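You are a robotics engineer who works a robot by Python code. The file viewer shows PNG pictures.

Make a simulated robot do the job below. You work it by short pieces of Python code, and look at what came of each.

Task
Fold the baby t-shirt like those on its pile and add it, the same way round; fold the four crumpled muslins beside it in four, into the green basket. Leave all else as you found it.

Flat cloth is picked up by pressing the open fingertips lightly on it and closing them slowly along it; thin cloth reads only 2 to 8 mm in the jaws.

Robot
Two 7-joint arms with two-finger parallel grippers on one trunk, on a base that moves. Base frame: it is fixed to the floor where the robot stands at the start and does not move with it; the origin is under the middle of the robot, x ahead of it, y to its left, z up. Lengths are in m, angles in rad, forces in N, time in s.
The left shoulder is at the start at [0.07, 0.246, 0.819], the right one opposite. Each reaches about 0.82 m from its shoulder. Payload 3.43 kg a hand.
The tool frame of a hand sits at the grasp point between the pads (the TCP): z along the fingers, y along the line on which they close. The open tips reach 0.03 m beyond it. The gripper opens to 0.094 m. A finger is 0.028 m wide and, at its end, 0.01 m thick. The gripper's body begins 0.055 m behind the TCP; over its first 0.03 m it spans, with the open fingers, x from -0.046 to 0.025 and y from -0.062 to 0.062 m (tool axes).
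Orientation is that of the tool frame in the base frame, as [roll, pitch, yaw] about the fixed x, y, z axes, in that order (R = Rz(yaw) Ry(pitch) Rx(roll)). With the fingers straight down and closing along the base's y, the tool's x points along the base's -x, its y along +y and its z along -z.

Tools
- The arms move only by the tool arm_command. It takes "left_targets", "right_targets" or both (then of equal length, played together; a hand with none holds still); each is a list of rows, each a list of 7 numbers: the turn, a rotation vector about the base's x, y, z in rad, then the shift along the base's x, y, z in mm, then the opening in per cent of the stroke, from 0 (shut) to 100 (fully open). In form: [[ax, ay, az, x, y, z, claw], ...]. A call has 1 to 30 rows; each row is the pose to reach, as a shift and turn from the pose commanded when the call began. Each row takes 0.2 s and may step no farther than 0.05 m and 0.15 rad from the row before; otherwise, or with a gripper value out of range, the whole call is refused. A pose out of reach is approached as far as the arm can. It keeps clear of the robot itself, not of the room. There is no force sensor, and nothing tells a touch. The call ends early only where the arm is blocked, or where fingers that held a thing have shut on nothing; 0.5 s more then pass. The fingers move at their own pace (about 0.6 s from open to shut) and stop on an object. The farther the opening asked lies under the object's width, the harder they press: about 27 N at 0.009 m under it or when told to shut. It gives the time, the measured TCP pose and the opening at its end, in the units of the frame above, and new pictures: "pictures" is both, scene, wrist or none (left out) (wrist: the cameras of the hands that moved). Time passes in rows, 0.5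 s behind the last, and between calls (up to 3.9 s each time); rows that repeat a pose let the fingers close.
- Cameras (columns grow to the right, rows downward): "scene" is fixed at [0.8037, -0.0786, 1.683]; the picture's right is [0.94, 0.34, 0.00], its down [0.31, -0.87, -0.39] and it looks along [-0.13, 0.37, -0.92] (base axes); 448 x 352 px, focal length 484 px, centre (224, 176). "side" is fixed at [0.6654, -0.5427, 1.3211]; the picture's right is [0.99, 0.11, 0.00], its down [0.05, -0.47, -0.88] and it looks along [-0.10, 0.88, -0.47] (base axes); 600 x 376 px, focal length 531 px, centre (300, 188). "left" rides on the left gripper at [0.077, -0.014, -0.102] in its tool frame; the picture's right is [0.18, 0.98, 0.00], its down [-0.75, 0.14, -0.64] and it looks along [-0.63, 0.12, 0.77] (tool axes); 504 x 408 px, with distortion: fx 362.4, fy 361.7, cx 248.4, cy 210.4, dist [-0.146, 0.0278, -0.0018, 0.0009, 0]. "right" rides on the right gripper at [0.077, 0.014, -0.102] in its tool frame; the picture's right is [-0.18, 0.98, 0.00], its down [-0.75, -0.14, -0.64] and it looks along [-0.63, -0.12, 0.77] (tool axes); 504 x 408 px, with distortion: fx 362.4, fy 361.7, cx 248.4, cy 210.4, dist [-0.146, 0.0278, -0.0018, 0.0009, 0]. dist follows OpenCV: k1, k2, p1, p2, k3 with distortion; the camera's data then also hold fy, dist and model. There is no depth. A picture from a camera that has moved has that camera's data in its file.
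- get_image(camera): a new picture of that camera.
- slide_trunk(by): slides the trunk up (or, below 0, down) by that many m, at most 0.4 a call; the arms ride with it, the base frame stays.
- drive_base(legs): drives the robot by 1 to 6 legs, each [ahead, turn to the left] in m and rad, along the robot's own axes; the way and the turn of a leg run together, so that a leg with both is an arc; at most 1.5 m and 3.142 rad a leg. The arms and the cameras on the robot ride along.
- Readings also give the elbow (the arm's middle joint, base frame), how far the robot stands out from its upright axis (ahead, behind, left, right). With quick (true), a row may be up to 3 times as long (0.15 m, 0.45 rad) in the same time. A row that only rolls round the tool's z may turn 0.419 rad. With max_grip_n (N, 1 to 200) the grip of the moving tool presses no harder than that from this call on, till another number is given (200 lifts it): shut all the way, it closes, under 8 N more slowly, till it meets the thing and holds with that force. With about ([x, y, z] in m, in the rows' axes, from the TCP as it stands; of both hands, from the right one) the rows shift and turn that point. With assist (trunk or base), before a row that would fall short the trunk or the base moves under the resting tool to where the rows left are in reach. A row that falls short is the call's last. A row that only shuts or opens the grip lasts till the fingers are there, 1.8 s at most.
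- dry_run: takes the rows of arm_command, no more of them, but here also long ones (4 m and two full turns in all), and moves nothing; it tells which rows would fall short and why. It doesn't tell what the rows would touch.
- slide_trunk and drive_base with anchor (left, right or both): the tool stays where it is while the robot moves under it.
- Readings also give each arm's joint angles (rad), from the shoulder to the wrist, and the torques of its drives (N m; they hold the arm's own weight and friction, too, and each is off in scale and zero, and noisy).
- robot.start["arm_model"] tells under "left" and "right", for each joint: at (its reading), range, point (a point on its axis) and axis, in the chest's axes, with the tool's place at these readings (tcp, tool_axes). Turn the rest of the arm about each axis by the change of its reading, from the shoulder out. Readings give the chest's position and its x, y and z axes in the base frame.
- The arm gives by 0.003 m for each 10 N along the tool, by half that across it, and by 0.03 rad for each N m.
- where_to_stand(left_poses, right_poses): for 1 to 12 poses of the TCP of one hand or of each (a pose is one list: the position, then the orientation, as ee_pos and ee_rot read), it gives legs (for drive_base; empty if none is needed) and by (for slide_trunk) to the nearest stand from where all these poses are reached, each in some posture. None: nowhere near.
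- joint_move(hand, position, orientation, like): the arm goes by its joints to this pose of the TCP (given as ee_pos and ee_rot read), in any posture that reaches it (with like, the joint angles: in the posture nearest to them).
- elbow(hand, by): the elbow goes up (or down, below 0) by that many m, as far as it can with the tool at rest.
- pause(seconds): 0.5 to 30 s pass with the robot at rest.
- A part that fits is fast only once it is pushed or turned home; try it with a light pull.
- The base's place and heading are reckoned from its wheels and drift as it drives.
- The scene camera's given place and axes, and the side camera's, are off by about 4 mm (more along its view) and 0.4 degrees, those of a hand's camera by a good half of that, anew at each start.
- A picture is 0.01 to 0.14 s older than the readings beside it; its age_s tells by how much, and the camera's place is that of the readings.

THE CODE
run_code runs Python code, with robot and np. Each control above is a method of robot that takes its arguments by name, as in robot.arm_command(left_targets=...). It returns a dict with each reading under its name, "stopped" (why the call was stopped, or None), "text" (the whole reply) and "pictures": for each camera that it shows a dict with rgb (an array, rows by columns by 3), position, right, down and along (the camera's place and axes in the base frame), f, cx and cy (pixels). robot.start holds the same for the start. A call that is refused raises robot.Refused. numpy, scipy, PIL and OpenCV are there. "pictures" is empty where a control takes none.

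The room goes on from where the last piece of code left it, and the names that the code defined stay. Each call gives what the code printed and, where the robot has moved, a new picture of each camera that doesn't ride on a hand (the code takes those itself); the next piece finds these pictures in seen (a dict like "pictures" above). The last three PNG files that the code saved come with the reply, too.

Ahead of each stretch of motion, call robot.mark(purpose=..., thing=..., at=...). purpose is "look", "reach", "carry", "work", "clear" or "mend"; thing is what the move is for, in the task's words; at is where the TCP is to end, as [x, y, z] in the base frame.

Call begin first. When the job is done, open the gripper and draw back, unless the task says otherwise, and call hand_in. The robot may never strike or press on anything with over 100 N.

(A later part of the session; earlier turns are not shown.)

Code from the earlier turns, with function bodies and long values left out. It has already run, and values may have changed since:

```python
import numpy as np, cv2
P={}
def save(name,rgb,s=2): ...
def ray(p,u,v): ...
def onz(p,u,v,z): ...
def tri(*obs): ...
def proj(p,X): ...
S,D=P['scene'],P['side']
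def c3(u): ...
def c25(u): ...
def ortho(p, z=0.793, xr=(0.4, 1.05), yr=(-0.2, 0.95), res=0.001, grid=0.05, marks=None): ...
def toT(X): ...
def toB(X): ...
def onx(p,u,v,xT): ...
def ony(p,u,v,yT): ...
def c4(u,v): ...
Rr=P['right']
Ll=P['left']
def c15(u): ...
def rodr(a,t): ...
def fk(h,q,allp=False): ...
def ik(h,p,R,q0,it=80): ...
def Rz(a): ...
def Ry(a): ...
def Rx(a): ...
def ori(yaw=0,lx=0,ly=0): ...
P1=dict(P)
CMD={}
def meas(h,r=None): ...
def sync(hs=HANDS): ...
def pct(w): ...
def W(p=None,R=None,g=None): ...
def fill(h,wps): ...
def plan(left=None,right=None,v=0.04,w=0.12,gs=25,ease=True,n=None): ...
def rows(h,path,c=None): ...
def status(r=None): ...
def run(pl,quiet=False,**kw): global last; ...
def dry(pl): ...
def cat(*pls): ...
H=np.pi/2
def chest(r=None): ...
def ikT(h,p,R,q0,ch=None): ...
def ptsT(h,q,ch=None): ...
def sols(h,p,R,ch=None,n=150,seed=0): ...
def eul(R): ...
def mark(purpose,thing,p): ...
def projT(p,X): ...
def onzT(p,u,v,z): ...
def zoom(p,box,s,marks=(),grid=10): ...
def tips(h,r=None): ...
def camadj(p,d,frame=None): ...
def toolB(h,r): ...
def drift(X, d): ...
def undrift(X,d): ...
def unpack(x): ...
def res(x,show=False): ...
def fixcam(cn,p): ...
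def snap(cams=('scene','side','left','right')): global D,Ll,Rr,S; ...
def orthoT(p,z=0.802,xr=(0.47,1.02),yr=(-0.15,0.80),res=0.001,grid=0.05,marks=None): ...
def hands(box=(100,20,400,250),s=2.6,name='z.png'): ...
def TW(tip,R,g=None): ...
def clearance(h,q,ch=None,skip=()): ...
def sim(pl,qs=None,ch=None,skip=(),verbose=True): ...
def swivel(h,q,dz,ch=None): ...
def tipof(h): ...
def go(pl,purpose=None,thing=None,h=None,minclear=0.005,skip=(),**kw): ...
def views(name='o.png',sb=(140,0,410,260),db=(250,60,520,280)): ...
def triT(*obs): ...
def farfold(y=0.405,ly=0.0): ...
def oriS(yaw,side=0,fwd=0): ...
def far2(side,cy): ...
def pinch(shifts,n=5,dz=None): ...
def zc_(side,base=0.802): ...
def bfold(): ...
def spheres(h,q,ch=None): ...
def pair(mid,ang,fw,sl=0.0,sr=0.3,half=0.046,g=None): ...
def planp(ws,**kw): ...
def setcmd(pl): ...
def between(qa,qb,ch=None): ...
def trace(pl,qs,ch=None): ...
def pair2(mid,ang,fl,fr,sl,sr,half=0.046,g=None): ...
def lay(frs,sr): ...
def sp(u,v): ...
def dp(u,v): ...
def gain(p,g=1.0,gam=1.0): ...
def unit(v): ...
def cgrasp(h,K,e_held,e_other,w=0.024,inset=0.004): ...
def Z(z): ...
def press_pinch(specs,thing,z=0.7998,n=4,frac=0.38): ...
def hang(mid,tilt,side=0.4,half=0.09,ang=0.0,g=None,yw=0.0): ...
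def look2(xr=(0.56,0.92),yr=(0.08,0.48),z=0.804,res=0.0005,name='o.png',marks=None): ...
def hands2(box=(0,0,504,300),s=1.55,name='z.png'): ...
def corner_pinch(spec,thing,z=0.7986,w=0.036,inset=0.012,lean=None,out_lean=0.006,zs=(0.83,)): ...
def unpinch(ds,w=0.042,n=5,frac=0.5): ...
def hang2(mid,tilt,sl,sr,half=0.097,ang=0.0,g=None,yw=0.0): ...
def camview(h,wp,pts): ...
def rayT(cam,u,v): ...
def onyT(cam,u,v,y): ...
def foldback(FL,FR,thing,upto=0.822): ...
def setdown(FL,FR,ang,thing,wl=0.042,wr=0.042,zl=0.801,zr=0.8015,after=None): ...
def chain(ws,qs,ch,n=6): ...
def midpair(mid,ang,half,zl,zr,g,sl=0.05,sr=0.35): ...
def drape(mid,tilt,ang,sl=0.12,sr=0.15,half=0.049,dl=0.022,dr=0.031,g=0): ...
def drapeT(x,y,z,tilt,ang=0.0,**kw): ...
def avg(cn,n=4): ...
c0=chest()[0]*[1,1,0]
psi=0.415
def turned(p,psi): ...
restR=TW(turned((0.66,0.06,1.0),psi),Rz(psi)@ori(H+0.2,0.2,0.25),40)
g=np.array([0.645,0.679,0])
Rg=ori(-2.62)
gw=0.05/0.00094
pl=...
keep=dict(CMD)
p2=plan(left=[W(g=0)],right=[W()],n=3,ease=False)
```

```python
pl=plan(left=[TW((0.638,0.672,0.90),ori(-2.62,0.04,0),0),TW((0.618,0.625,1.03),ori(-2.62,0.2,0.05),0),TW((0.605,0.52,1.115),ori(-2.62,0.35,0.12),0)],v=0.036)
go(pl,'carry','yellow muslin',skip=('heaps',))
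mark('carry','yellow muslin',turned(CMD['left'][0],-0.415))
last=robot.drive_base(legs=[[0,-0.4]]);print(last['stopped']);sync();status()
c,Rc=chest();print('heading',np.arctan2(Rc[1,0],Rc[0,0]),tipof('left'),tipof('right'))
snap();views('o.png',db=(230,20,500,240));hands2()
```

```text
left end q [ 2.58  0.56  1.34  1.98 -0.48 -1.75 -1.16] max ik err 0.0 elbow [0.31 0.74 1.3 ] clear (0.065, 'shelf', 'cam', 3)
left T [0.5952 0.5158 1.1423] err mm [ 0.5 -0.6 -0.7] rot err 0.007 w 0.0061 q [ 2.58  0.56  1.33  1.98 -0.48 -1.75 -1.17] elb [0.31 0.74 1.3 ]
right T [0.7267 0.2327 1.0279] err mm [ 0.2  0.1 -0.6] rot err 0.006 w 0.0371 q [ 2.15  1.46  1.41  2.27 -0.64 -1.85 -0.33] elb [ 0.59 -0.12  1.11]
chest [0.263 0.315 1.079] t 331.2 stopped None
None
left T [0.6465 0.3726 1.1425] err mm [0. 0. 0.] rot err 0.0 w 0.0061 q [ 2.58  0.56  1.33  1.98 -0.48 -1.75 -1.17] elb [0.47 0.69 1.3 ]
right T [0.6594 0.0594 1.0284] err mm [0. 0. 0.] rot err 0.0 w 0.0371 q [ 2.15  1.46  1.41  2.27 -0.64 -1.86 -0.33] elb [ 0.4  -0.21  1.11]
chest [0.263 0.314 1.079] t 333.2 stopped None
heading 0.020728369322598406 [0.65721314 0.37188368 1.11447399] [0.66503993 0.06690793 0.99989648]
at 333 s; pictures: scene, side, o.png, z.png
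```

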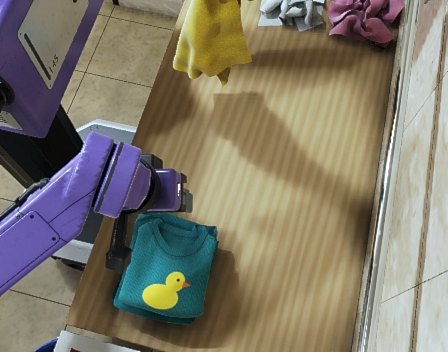

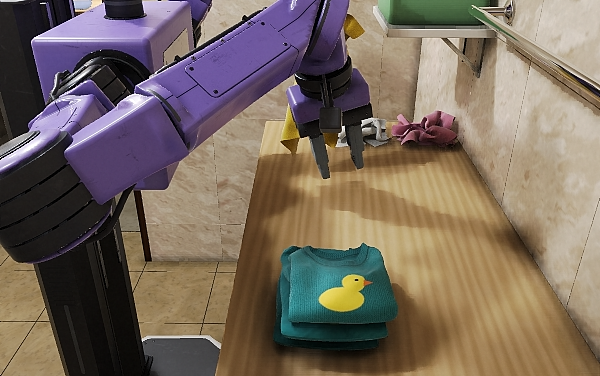

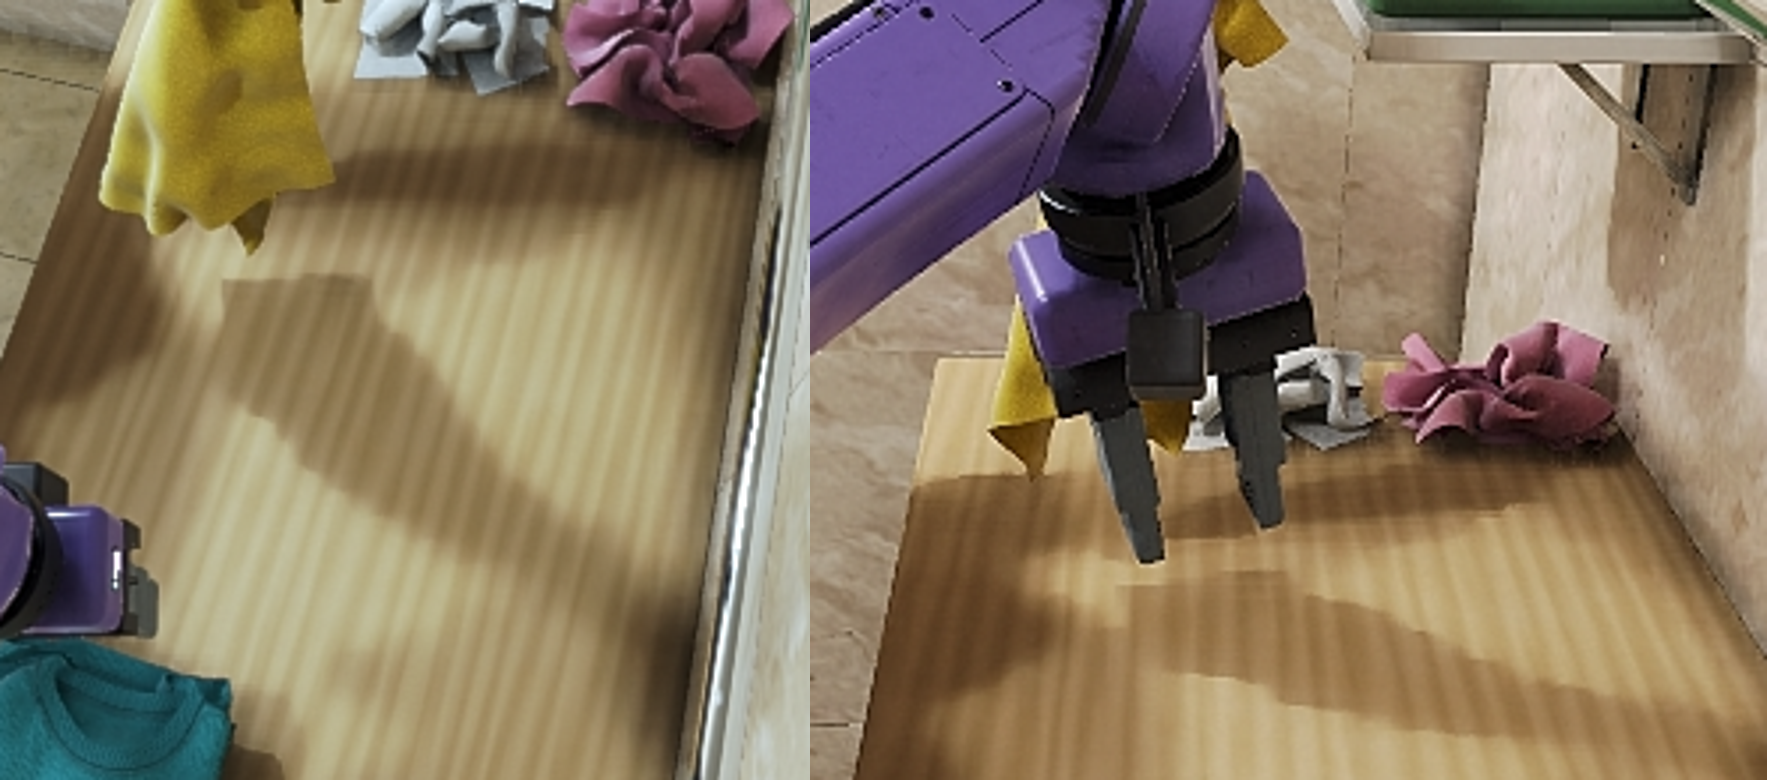

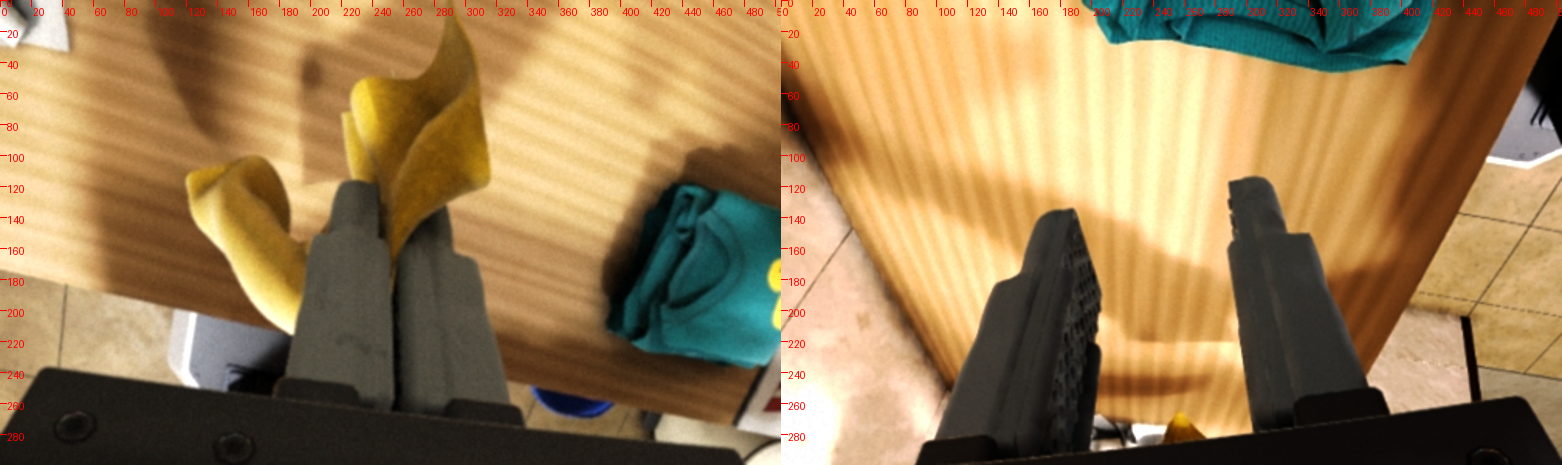

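```python
mk=[projT(D,t) for t in tips('right')];mk2=[projT(S,t) for t in tips('right')]
save('o.png',np.hstack([zoom(gain(D,1.2,1),(270,90,380,190),8,marks=mk,grid=10),zoom(gain(S,1.1,1),(165,0,265,100),8,grid=10)]),1)
print(triT((S,222,84),(D,330,147)));print(triT((S,222,84),(D,294,154)));print(triT((S,251,61),(D,330,147)));print(triT((S,251,61),(Ll,294,10)));print(triT((S,192,78),(D,294,154)))
```

```text
(array([0.664 , 0.347 , 0.9063]), [0.0018, 0.0018])
(array([0.6252, 0.377 , 0.8697]), [0.034, 0.034])
(array([0.6841, 0.4528, 0.8556]), [0.017, 0.017])
(array([0.7292, 0.3452, 1.0046]), [0.012, 0.012])
(array([0.5969, 0.3613, 0.8835]), [0.0047, 0.0047])
at 333 s; pictures: o.png
```

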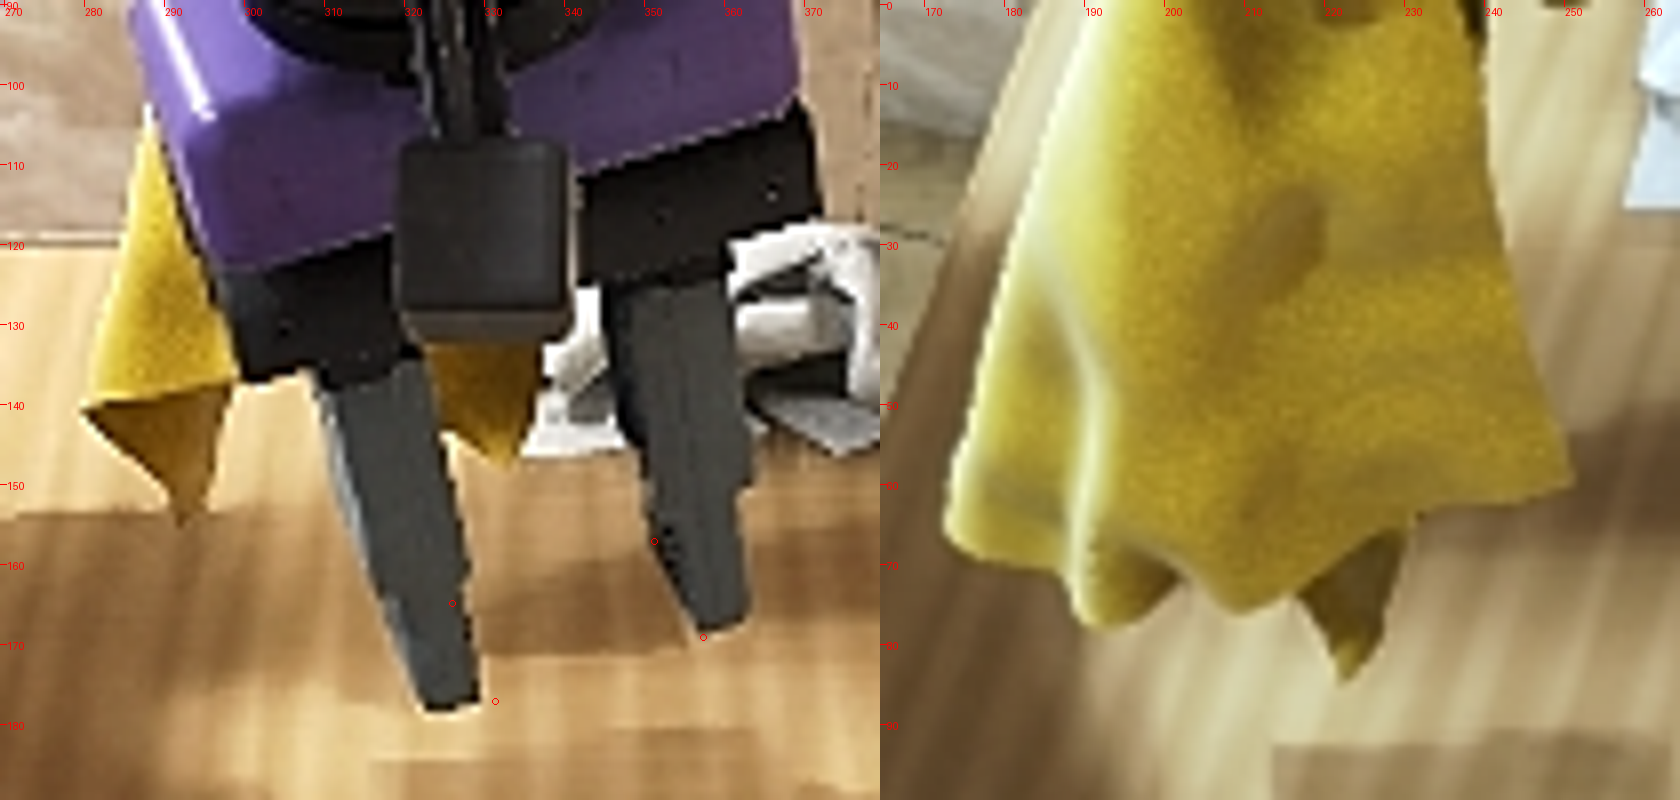

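```python
y1=-3.0
pl=plan(left=[TW((0.665,0.31,1.06),ori(y1,0.36,-0.02),0),TW((0.73,0.285,1.015),ori(y1,0.45,-0.05),0),TW((0.82,0.275,0.935),ori(y1,0.6,-0.08),0),TW((0.91,0.275,0.835),ori(y1,0.75,-0.1),0)],v=0.03)
go(pl,'work','yellow muslin')
snap();views('o.png');look2(xr=(0.58,0.96),name='p.png');hands2()
```

```text
left end q [ 1.87  0.03  0.95  1.41 -1.77 -0.96 -1.05] max ik err 0.0 elbow [0.61 0.55 1.15] clear (0.054, 'shelf', 'fore', 15)
left T [0.8891 0.2784 0.8564] err mm [-0.5  0.6 -0.4] rot err 0.005 w 0.0061 q [ 1.88  0.03  0.94  1.41 -1.77 -0.96 -1.04] elb [0.61 0.55 1.15]
right T [0.6594 0.0598 1.0286] err mm [-0.1  0.4  0.2] rot err 0.0 w 0.0371 q [ 2.15  1.46  1.41  2.27 -0.63 -1.86 -0.33] elb [ 0.4  -0.21  1.11]
chest [0.263 0.314 1.078] t 339.4 stopped None
at 339 s; pictures: scene, side, o.png, p.png, z.png
```

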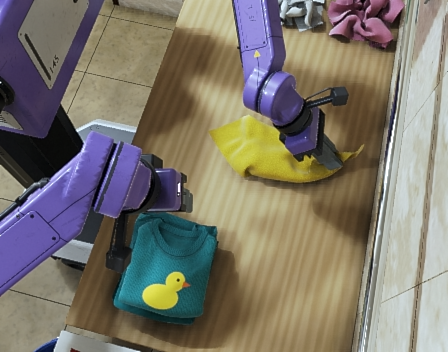

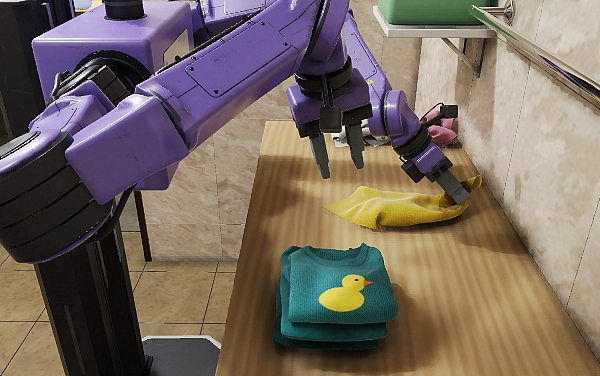

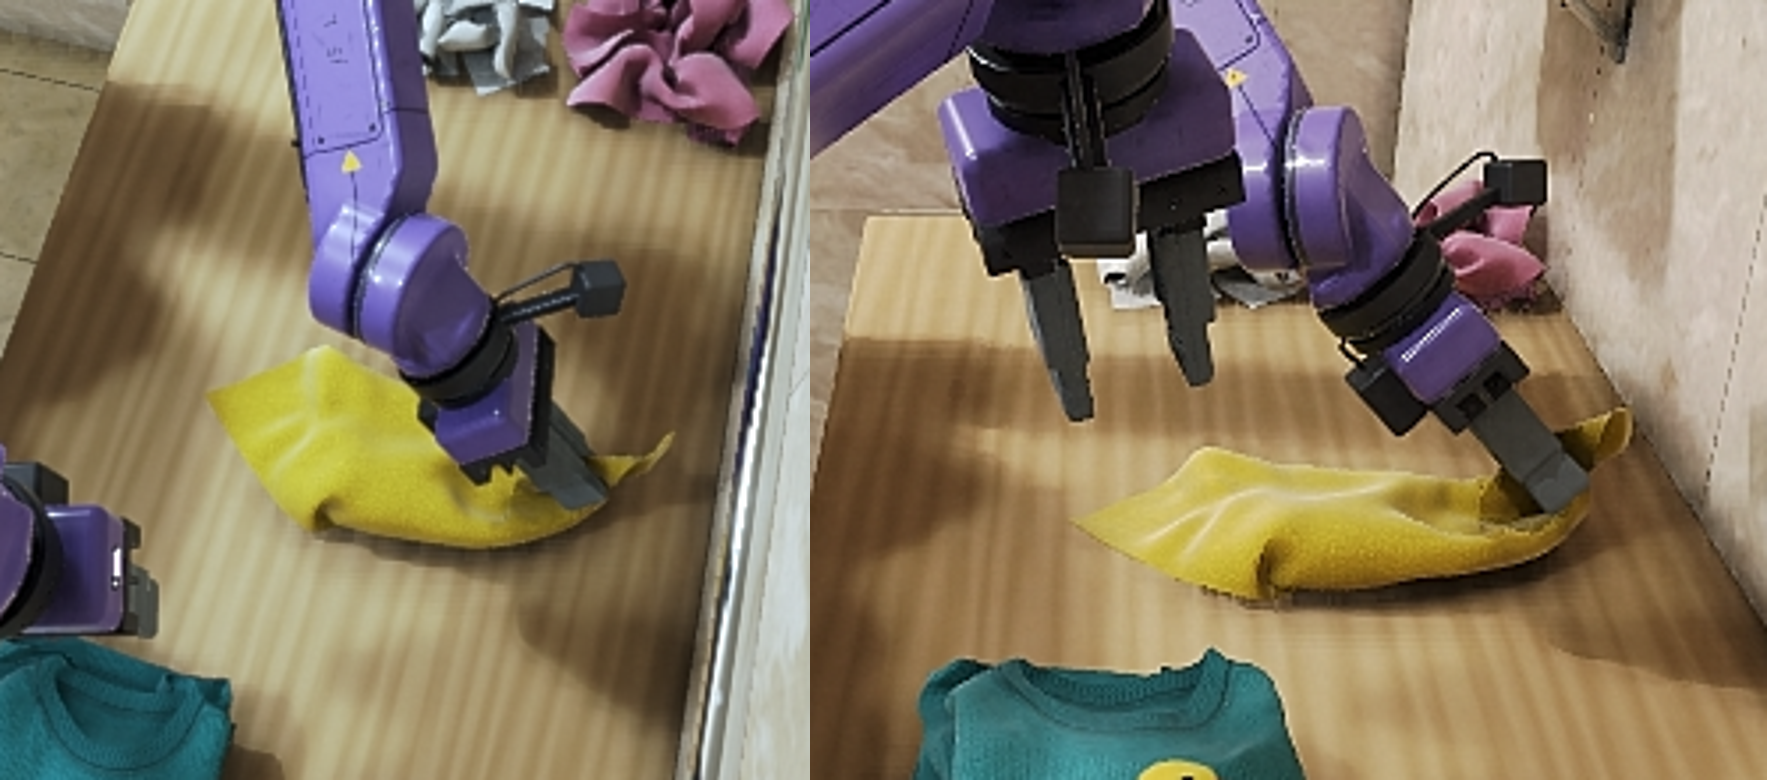

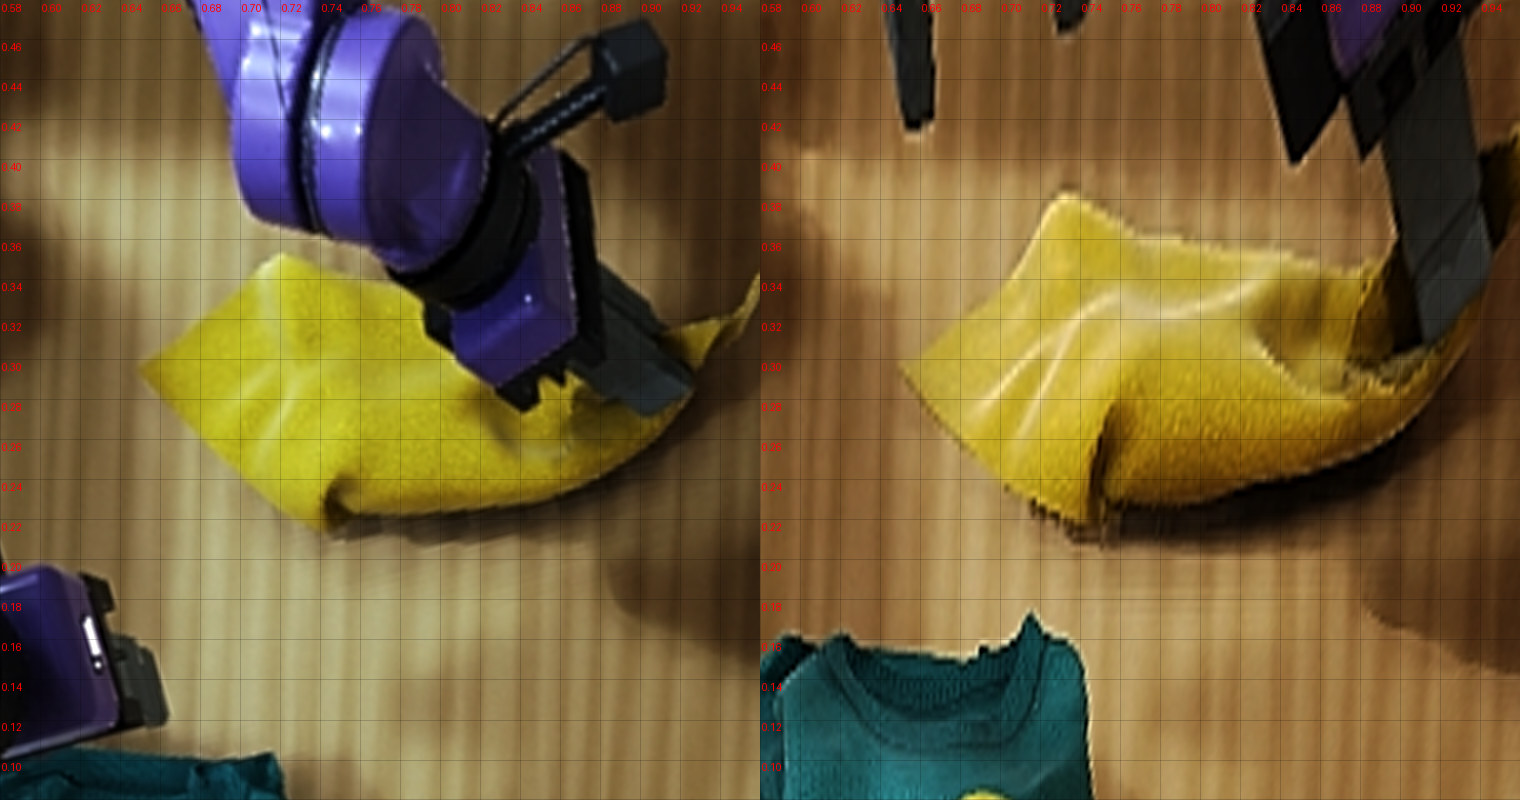

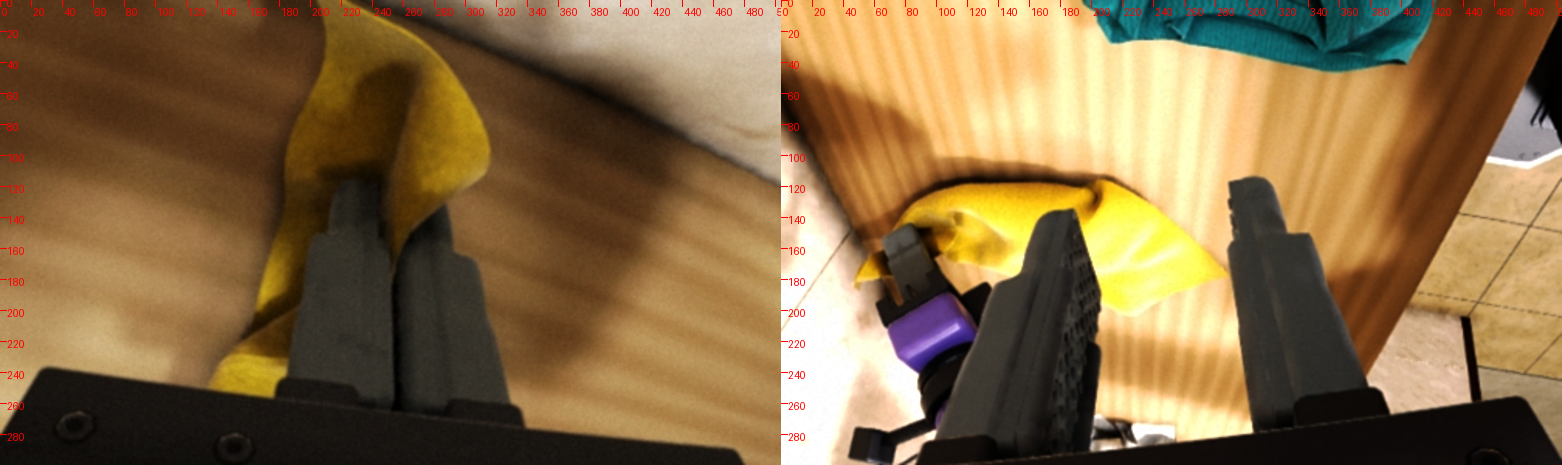

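```python
def arms_gap(qL,qR,ch=None):
    A=spheres('left',qL,ch);B=spheres('right',qR,ch)
    d=np.linalg.norm(np.array([s[1] for s in A])[:,None]-np.array([s[1] for s in B])[None],axis=2)-np.array([s[2] for s in A])[:,None]-np.array([s[2] for s in B])[None]
    return round(float(d.min()),3)
def ikpath(h,wp,q=None,ch=None):
    q=np.array(last[h+'_joint angles']) if q is None else q
    for p,R,g in plan(**{h:[wp]},v=0.03)[h]: q,e=ikT(h,p,R,q,ch)
    return q,e
specR=((0.648,0.298),(0.8,0.6),(0.76,-0.65))
c,d,y=cgrasp('right',*specR,w=0.041,inset=0.012);print(c,d,y)
qR,e=ikpath('right',TW(c+d*0.017+Z(0.8),ori(y),40));print(qR.round(2),e)
for tip in ((0.91,0.275,0.835),(0.90,0.33,0.84),(0.88,0.38,0.845)):
  for lx,ly in ((0.3,0),(0.3,-0.3),(0.45,-0.4),(0.2,-0.3),(0.45,0),(0.5,-0.6)):
    qL,e=ikpath('left',TW(tip,ori(-2.8,lx,ly),0));print(tip,lx,ly,round(e,4),qL.round(2),arms_gap(qL,qR),clearance('left',qL))
```

```text
[0.68048334 0.29695952 0.        ] [ 0.99948739 -0.03201481  0.        ] 1.5387760442642993
[ 1.78  0.4   1.2   1.83 -1.03 -1.48  0.29] 4.072127673556545e-06
(0.91, 0.275, 0.835) 0.3 0 0.0 [ 1.73 -0.12  1.13  0.86 -1.01 -1.36 -1.47] 0.005 (0.036, 'wall', 'cam')
(0.91, 0.275, 0.835) 0.3 -0.3 0.0 [ 1.7   0.12  1.21  1.08 -1.05 -1.07 -1.6 ] 0.039 (0.002, 'shelf', 'fore')
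(0.91, 0.275, 0.835) 0.45 -0.4 0.0 [ 1.74  0.23  1.15  1.3  -1.32 -0.79 -1.49] 0.018 (0.005, 'shelf', 'fore')
(0.91, 0.275, 0.835) 0.2 -0.3 0.0 [ 1.66  0.06  1.26  0.93 -0.91 -1.21 -1.68] 0.051 (0.001, 'shelf', 'fore')
(0.91, 0.275, 0.835) 0.45 0 0.0 [ 1.79 -0.06  1.07  1.08 -1.21 -1.2  -1.31] -0.012 (0.045, 'shelf', 'fore')
(0.91, 0.275, 0.835) 0.5 -0.6 0.0 [ 1.69  0.34  1.16  1.39 -1.4  -0.52 -1.59] 0.036 (0.014, 'shelf', 'fore')
(0.9, 0.33, 0.84) 0.3 0 0.0 [ 1.82  0.09  1.08  1.14 -1.03 -1.29 -1.44] 0.029 (0.013, 'shelf', 'fore')
(0.9, 0.33, 0.84) 0.3 -0.3 0.0 [ 1.77  0.3   1.17  1.28 -1.06 -1.03 -1.62] 0.054 (-0.021, 'shelf', 'fore')
(0.9, 0.33, 0.84) 0.45 -0.4 0.0 [ 1.8   0.39  1.1   1.46 -1.32 -0.75 -1.52] 0.044 (-0.007, 'shelf', 'fore')
(0.9, 0.33, 0.84) 0.2 -0.3 0.0 [ 1.73  0.26  1.21  1.15 -0.91 -1.16 -1.69] 0.065 (-0.03, 'shelf', 'fore')
(0.9, 0.33, 0.84) 0.45 0 0.0 [ 1.88  0.12  1.02  1.31 -1.25 -1.15 -1.28] -0.003 (0.024, 'shelf', 'fore')
(0.9, 0.33, 0.84) 0.5 -0.6 0.0 [ 1.74  0.51  1.12  1.52 -1.36 -0.5  -1.67] 0.059 (0.014, 'shelf', 'fore')
(0.88, 0.38, 0.845) 0.3 0 0.0 [ 1.91  0.26  1.03  1.37 -1.07 -1.24 -1.42] 0.032 (-0.004, 'shelf', 'fore')
(0.88, 0.38, 0.845) 0.3 -0.3 0.0 [ 1.84  0.47  1.11  1.47 -1.08 -0.99 -1.63] 0.074 (-0.029, 'shelf', 'fore')
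(0.88, 0.38, 0.845) 0.45 -0.4 0.0 [ 1.87  0.56  1.04  1.63 -1.34 -0.72 -1.55] 0.073 (-0.005, 'shelf', 'fore')
(0.88, 0.38, 0.845) 0.2 -0.3 0.0 [ 1.8   0.43  1.16  1.36 -0.92 -1.12 -1.7 ] 0.081 (-0.038, 'shelf', 'fore')
(0.88, 0.38, 0.845) 0.45 0 0.0 [ 1.96  0.29  0.97  1.53 -1.31 -1.1  -1.25] 0.007 (0.011, 'shelf', 'fore')
(0.88, 0.38, 0.845) 0.5 -0.6 0.0001 [ 1.81  0.67  1.05  1.67 -1.34 -0.47 -1.74] 0.082 (0.02, 'shelf', 'fore')
at 339 s; pictures: none, as the robot has not moved
```

```python
gw=0.041/0.00094
pl=plan(left=[TW((0.903,0.276,0.833),ori(-2.9,0.45,-0.14),0),TW((0.897,0.277,0.832),ori(-2.85,0.27,-0.15),0)],
        right=[TW((0.668,0.19,0.93),ori(H+0.08,0.12,0.18),gw),TW(c+Z(0.85),ori(y,0.0,0.03),gw)],v=0.038)
go(pl,'reach','yellow muslin',h='right')
snap()
save('o.png',np.hstack([orthoT(gain(Rr,1,1.3),0.802,(0.62,0.78),(0.22,0.38),0.00025,0.02,marks=[specR[0]]),zoom(Rr,(80,0,400,256),2.5,grid=20)]),1)
```

```text
left end q [ 1.73  0.03  1.17  1.04 -1.02 -1.22 -1.55] max ik err 0.0 elbow [0.62 0.55 1.11] clear (0.021, 'shelf', 'fore', 8)
right end q [ 1.89  0.45  1.23  1.92 -0.92 -1.51  0.31] max ik err 0.0 elbow [ 0.6  -0.03  1.15] clear (0.128, 'pile', 'body', 4)
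between arms (0.031, 'fore', 'wrist', 8)
left T [0.8888 0.2819 0.861 ] err mm [-0.2  0.5  0.4] rot err 0.005 w 0.0061 q [ 1.74  0.04  1.16  1.05 -1.02 -1.21 -1.56] elb [0.62 0.55 1.12]
right T [0.6798 0.2963 0.8799] err mm [-0.6  0.3 -0.1] rot err 0.003 w 0.04 q [ 1.89  0.45  1.24  1.92 -0.92 -1.5   0.32] elb [ 0.6  -0.02  1.16]
chest [0.263 0.314 1.079] t 345.7 stopped None
at 346 s; pictures: scene, side, o.png
```

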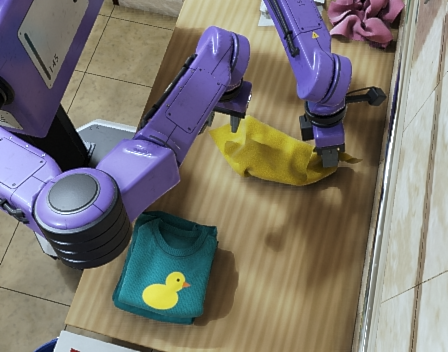

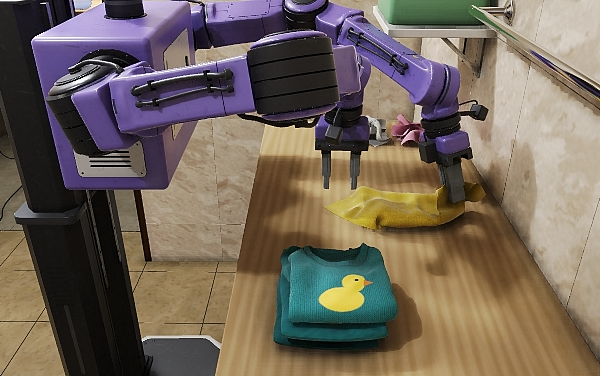

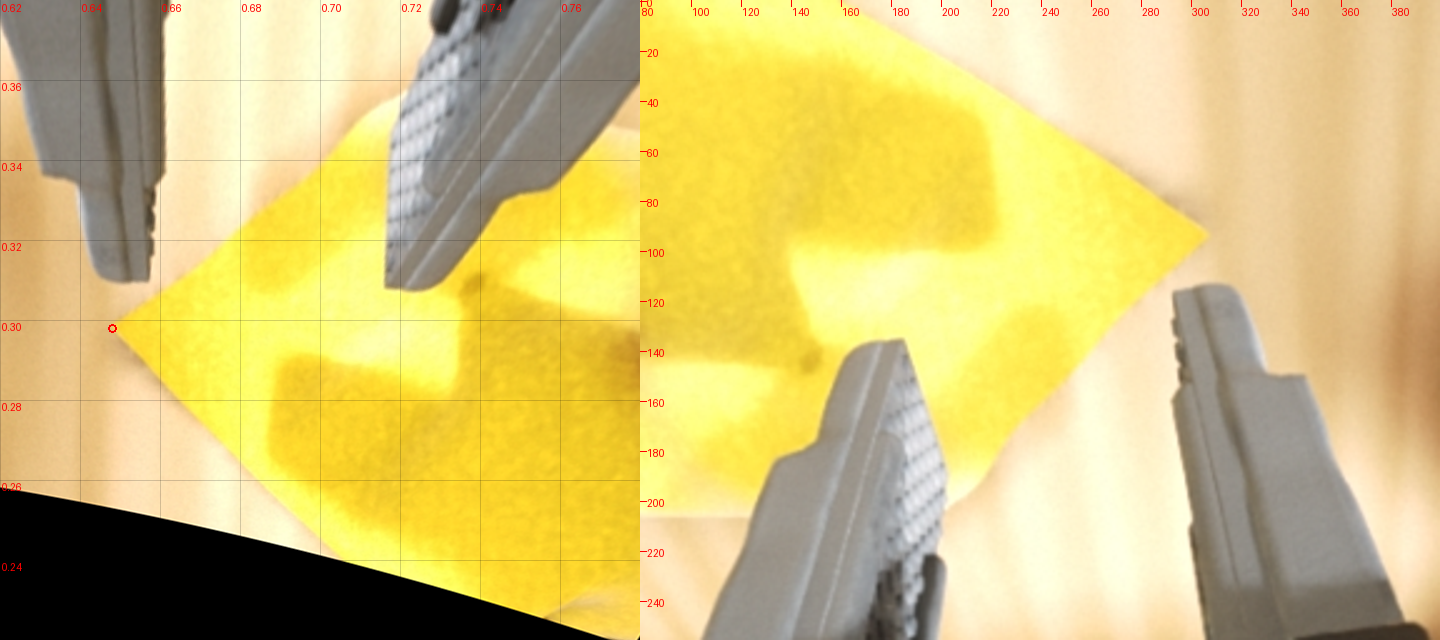

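```python
GP=corner_pinch({'right':((0.648,0.2985),(0.8,0.6),(0.73,-0.68))},'yellow muslin',z=0.7984,w=0.041,inset=0.012,zs=(0.828,))
snap();hands2()
```

```text
right end q [ 1.79  0.39  1.18  1.82 -1.02 -1.46  0.29] max ik err 0.0 elbow [ 0.61 -0.01  1.13] clear (0.081, 'table', 'body', 3)
left T [0.8882 0.2821 0.8611] err mm [-0.8  0.6  0.5] rot err 0.006 w 0.0061 q [ 1.74  0.04  1.16  1.05 -1.02 -1.21 -1.56] elb [0.62 0.55 1.12]
right T [0.6969 0.2968 0.8318] err mm [-1.   1.   3.4] rot err 0.005 w 0.0022 q [ 1.8   0.39  1.18  1.83 -1.01 -1.44  0.29] elb [ 0.61 -0.01  1.13]
chest [0.262 0.314 1.078] t 352.1 stopped None
at 352 s; pictures: scene, side, z.png
```

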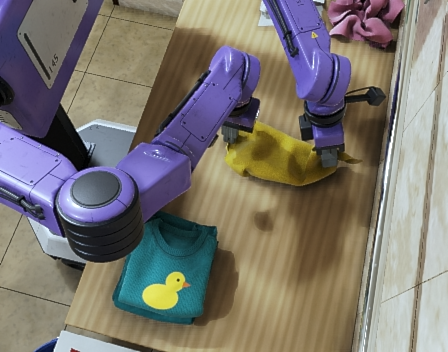

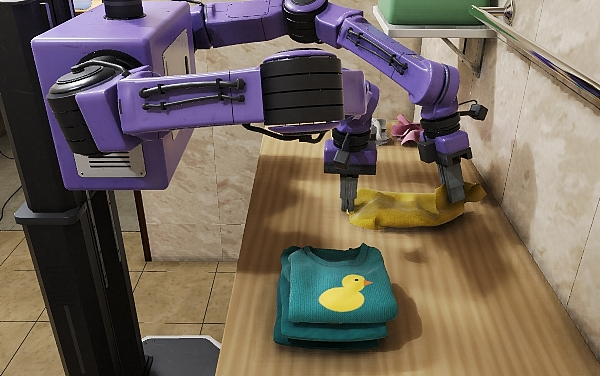

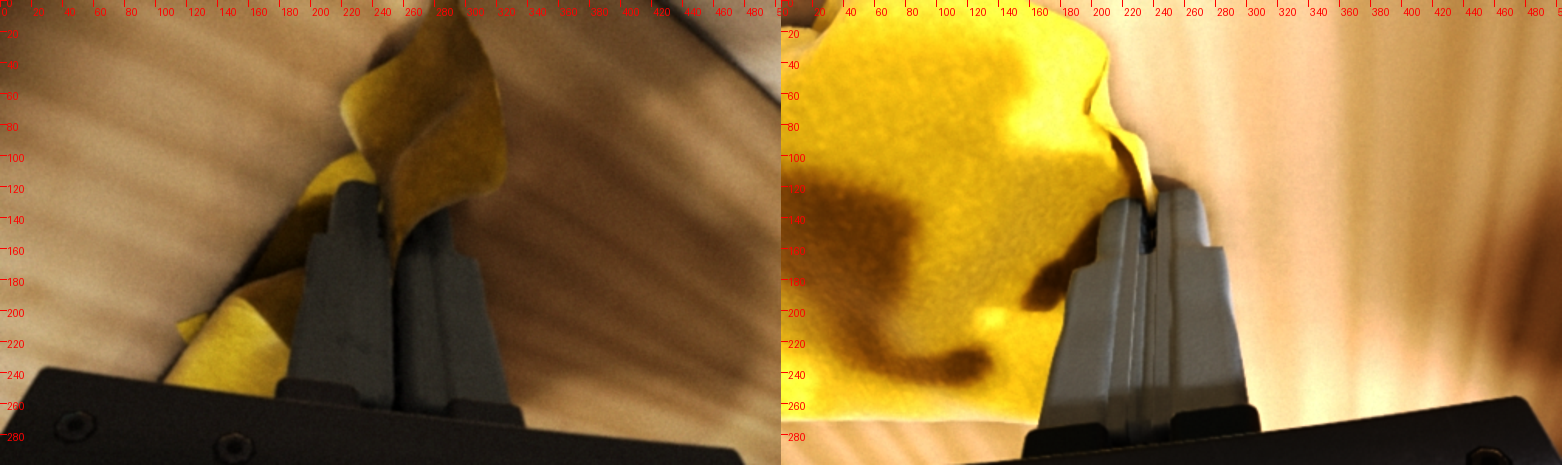

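```python
pl=plan(left=[TW((0.875,0.30,0.89),ori(-2.8,0.36,-0.12),0),TW((0.825,0.36,0.965),ori(-2.7,0.45,-0.02),0),TW((0.79,0.40,1.015),ori(-2.62,0.5,0.03),0)],
        right=[TW((0.678,0.292,0.865),ori(H+0.05,0.15,0.08),0),TW((0.638,0.29,0.95),ori(H+0.3,0.35,0.22),0),TW((0.618,0.295,1.005),ori(H+0.5,0.5,0.35),0)],v=0.032)
go(pl,'work','yellow muslin')
snap();views('o.png',db=(230,20,500,240));hands2()
```

```text
left end q [ 2.4   0.49  1.06  1.89 -1.   -1.39 -0.96] max ik err 0.0 elbow [0.52 0.68 1.27] clear (0.024, 'shelf', 'fore', 0)
right end q [ 2.17  0.79  1.52  2.48 -1.17 -1.43  0.15] max ik err 0.003 elbow [ 0.53 -0.11  1.2 ] clear (0.101, 'table', 'body', 0)
between arms (0.03, 'fore', 'wrist', 0)
left T [0.7756 0.3994 1.0411] err mm [-0.   0.2 -0.2] rot err 0.006 w 0.0061 q [ 2.39  0.49  1.08  1.89 -1.   -1.41 -0.96] elb [0.52 0.68 1.26]
right T [0.6038 0.2856 1.0297] err mm [-0.2  0.5  0.1] rot err 0.005 w 0.0022 q [ 2.18  0.79  1.51  2.5  -1.17 -1.42  0.16] elb [ 0.53 -0.11  1.2 ]
chest [0.263 0.314 1.079] t 358.4 stopped None
at 358 s; pictures: scene, side, o.png, z.png
```

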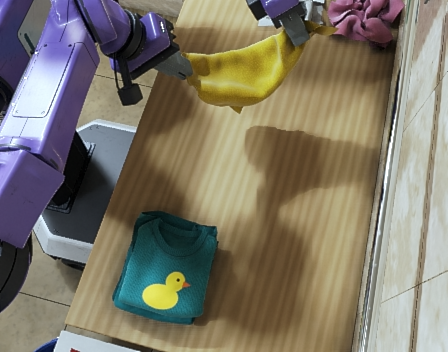

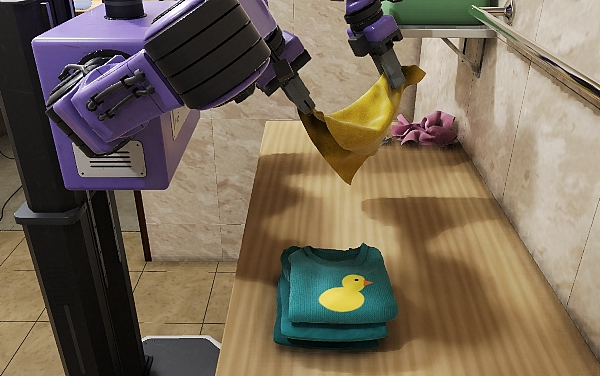

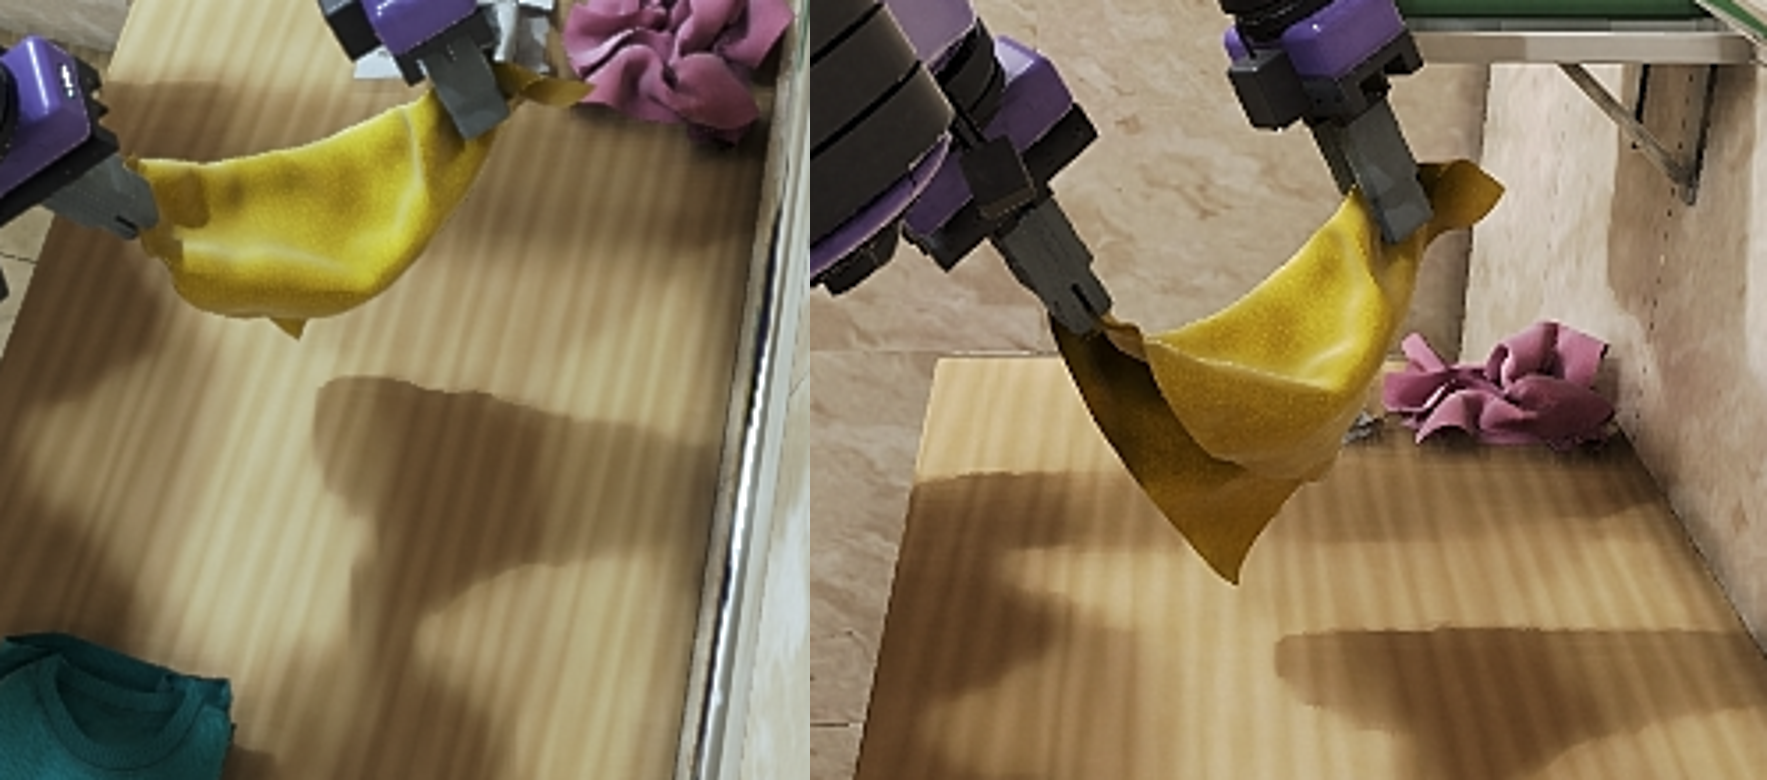

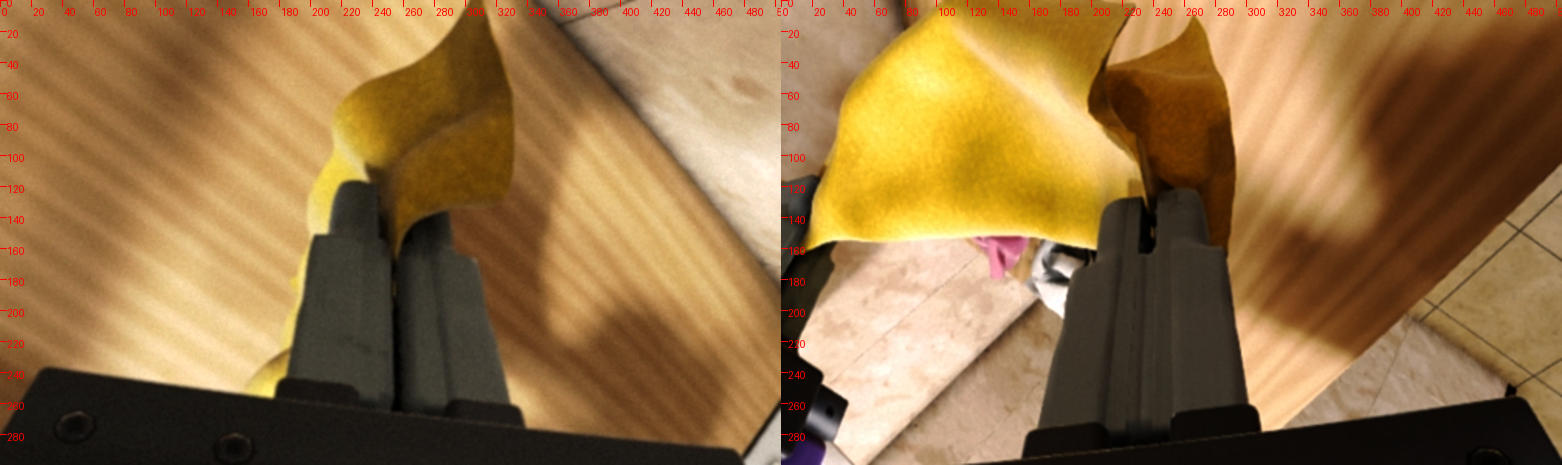

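```python
print(triT((S,239.5,112.5),(D,350,184.5)));print(triT((S,239.5,112.5),(D,350,184.5),(Rr,265,9)))
print(triT((S,336,30),(D,425,73)))
save('o.png',np.hstack([zoom(gain(D,1.5,0.8),(290,55,435,195),6,grid=10),zoom(gain(Rr,1.2,0.7),(150,0,318,168),5,grid=20)]),1)
```

```text
(array([0.7038, 0.3387, 0.8298]), [0.0002, 0.0002])
(array([0.7042, 0.338 , 0.8307]), [0.0001, 0.0008, 0.0008])
(array([0.8443, 0.4147, 1.0331]), [0.0002, 0.0002])
at 358 s; pictures: o.png
```

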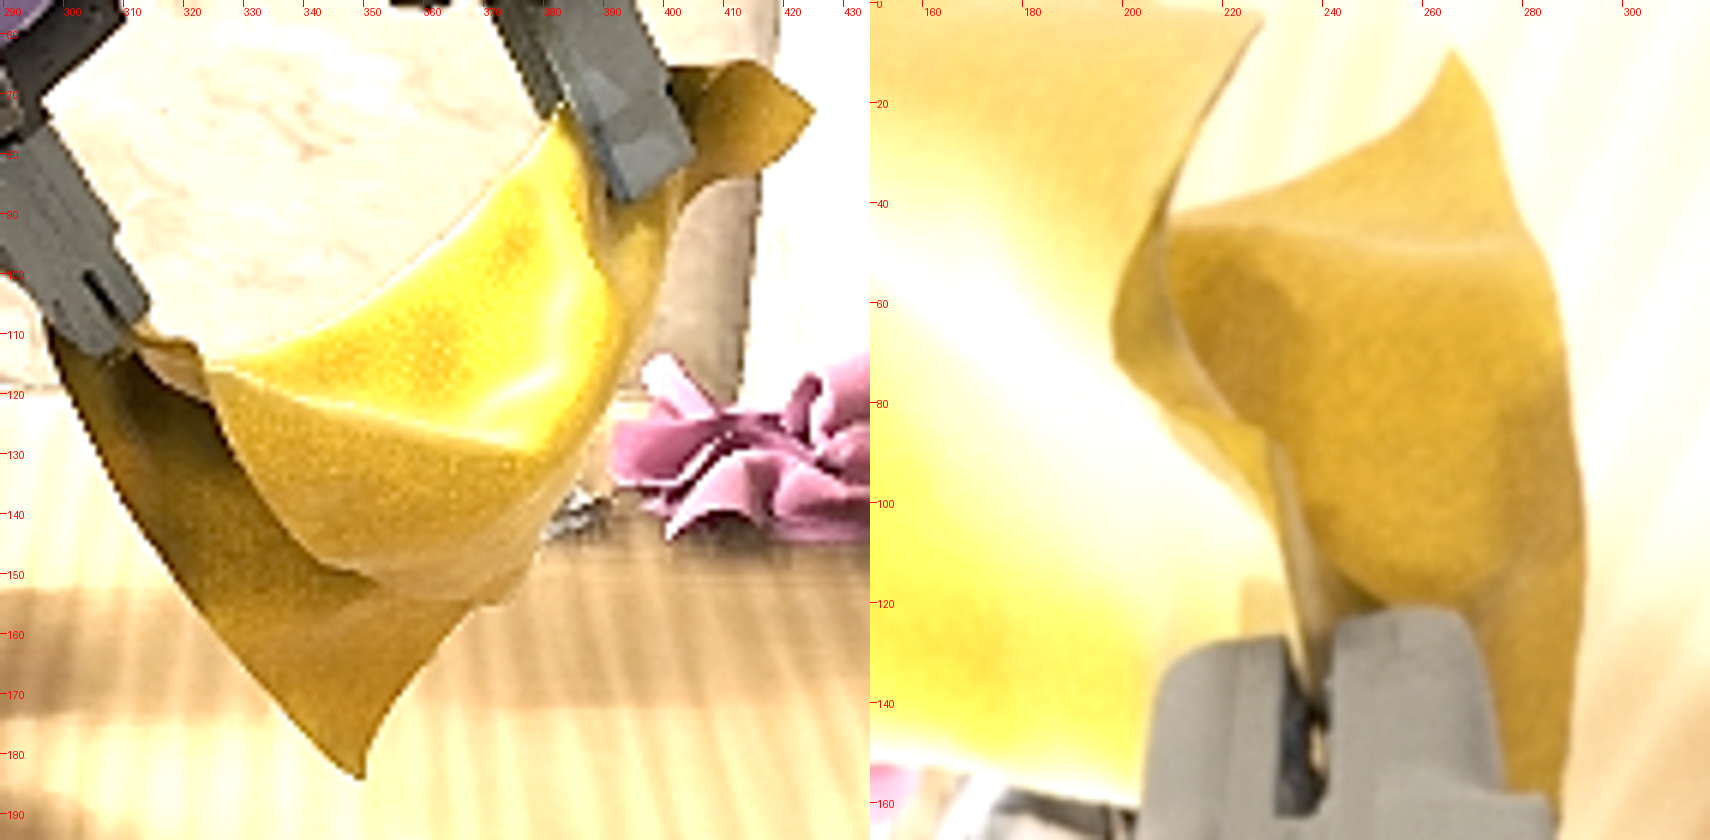

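```python
pl=plan(left=[TW((0.782,0.43,0.99),ori(-2.55,0.5,0.05),0),TW((0.812,0.395,0.958),ori(-2.5,0.5,0.0),0),TW((0.852,0.335,0.875),ori(-2.42,0.45,-0.05),0)],
        right=[TW((0.624,0.312,0.98),ori(H+0.55,0.46,0.35),0),TW((0.66,0.265,0.95),ori(H+0.6,0.4,0.32),0),TW((0.712,0.185,0.868),ori(H+0.7,0.25,0.3),0)],v=0.022)
go(pl,'work','yellow muslin')
snap();views('o.png');look2(xr=(0.58,0.96),name='p.png');hands2()
```

```text
left end q [ 2.03  0.24  1.01  1.59 -1.25 -1.12 -0.78] max ik err 0.0 elbow [0.59 0.61 1.19] clear (0.015, 'basket', 'cam', 2)
right end q [ 1.79  1.1   1.32  2.25 -1.29 -1.29 -0.72] max ik err 0.0 elbow [ 0.5  -0.17  1.11] clear (0.039, 'pile', 'body', 11)
between arms (0.08, 'box', 'body', 2)
left T [0.8391 0.3366 0.902 ] err mm [0.1 0.2 0. ] rot err 0.003 w 0.0061 q [ 2.03  0.24  1.01  1.59 -1.25 -1.12 -0.79] elb [0.59 0.61 1.19]
right T [0.7046 0.1766 0.8959] err mm [-0.1  0.4  0.2] rot err 0.002 w 0.0022 q [ 1.79  1.1   1.31  2.25 -1.29 -1.28 -0.72] elb [ 0.5  -0.17  1.11]
chest [0.263 0.314 1.079] t 365.3 stopped None
at 365 s; pictures: scene, side, o.png, p.png, z.png
```

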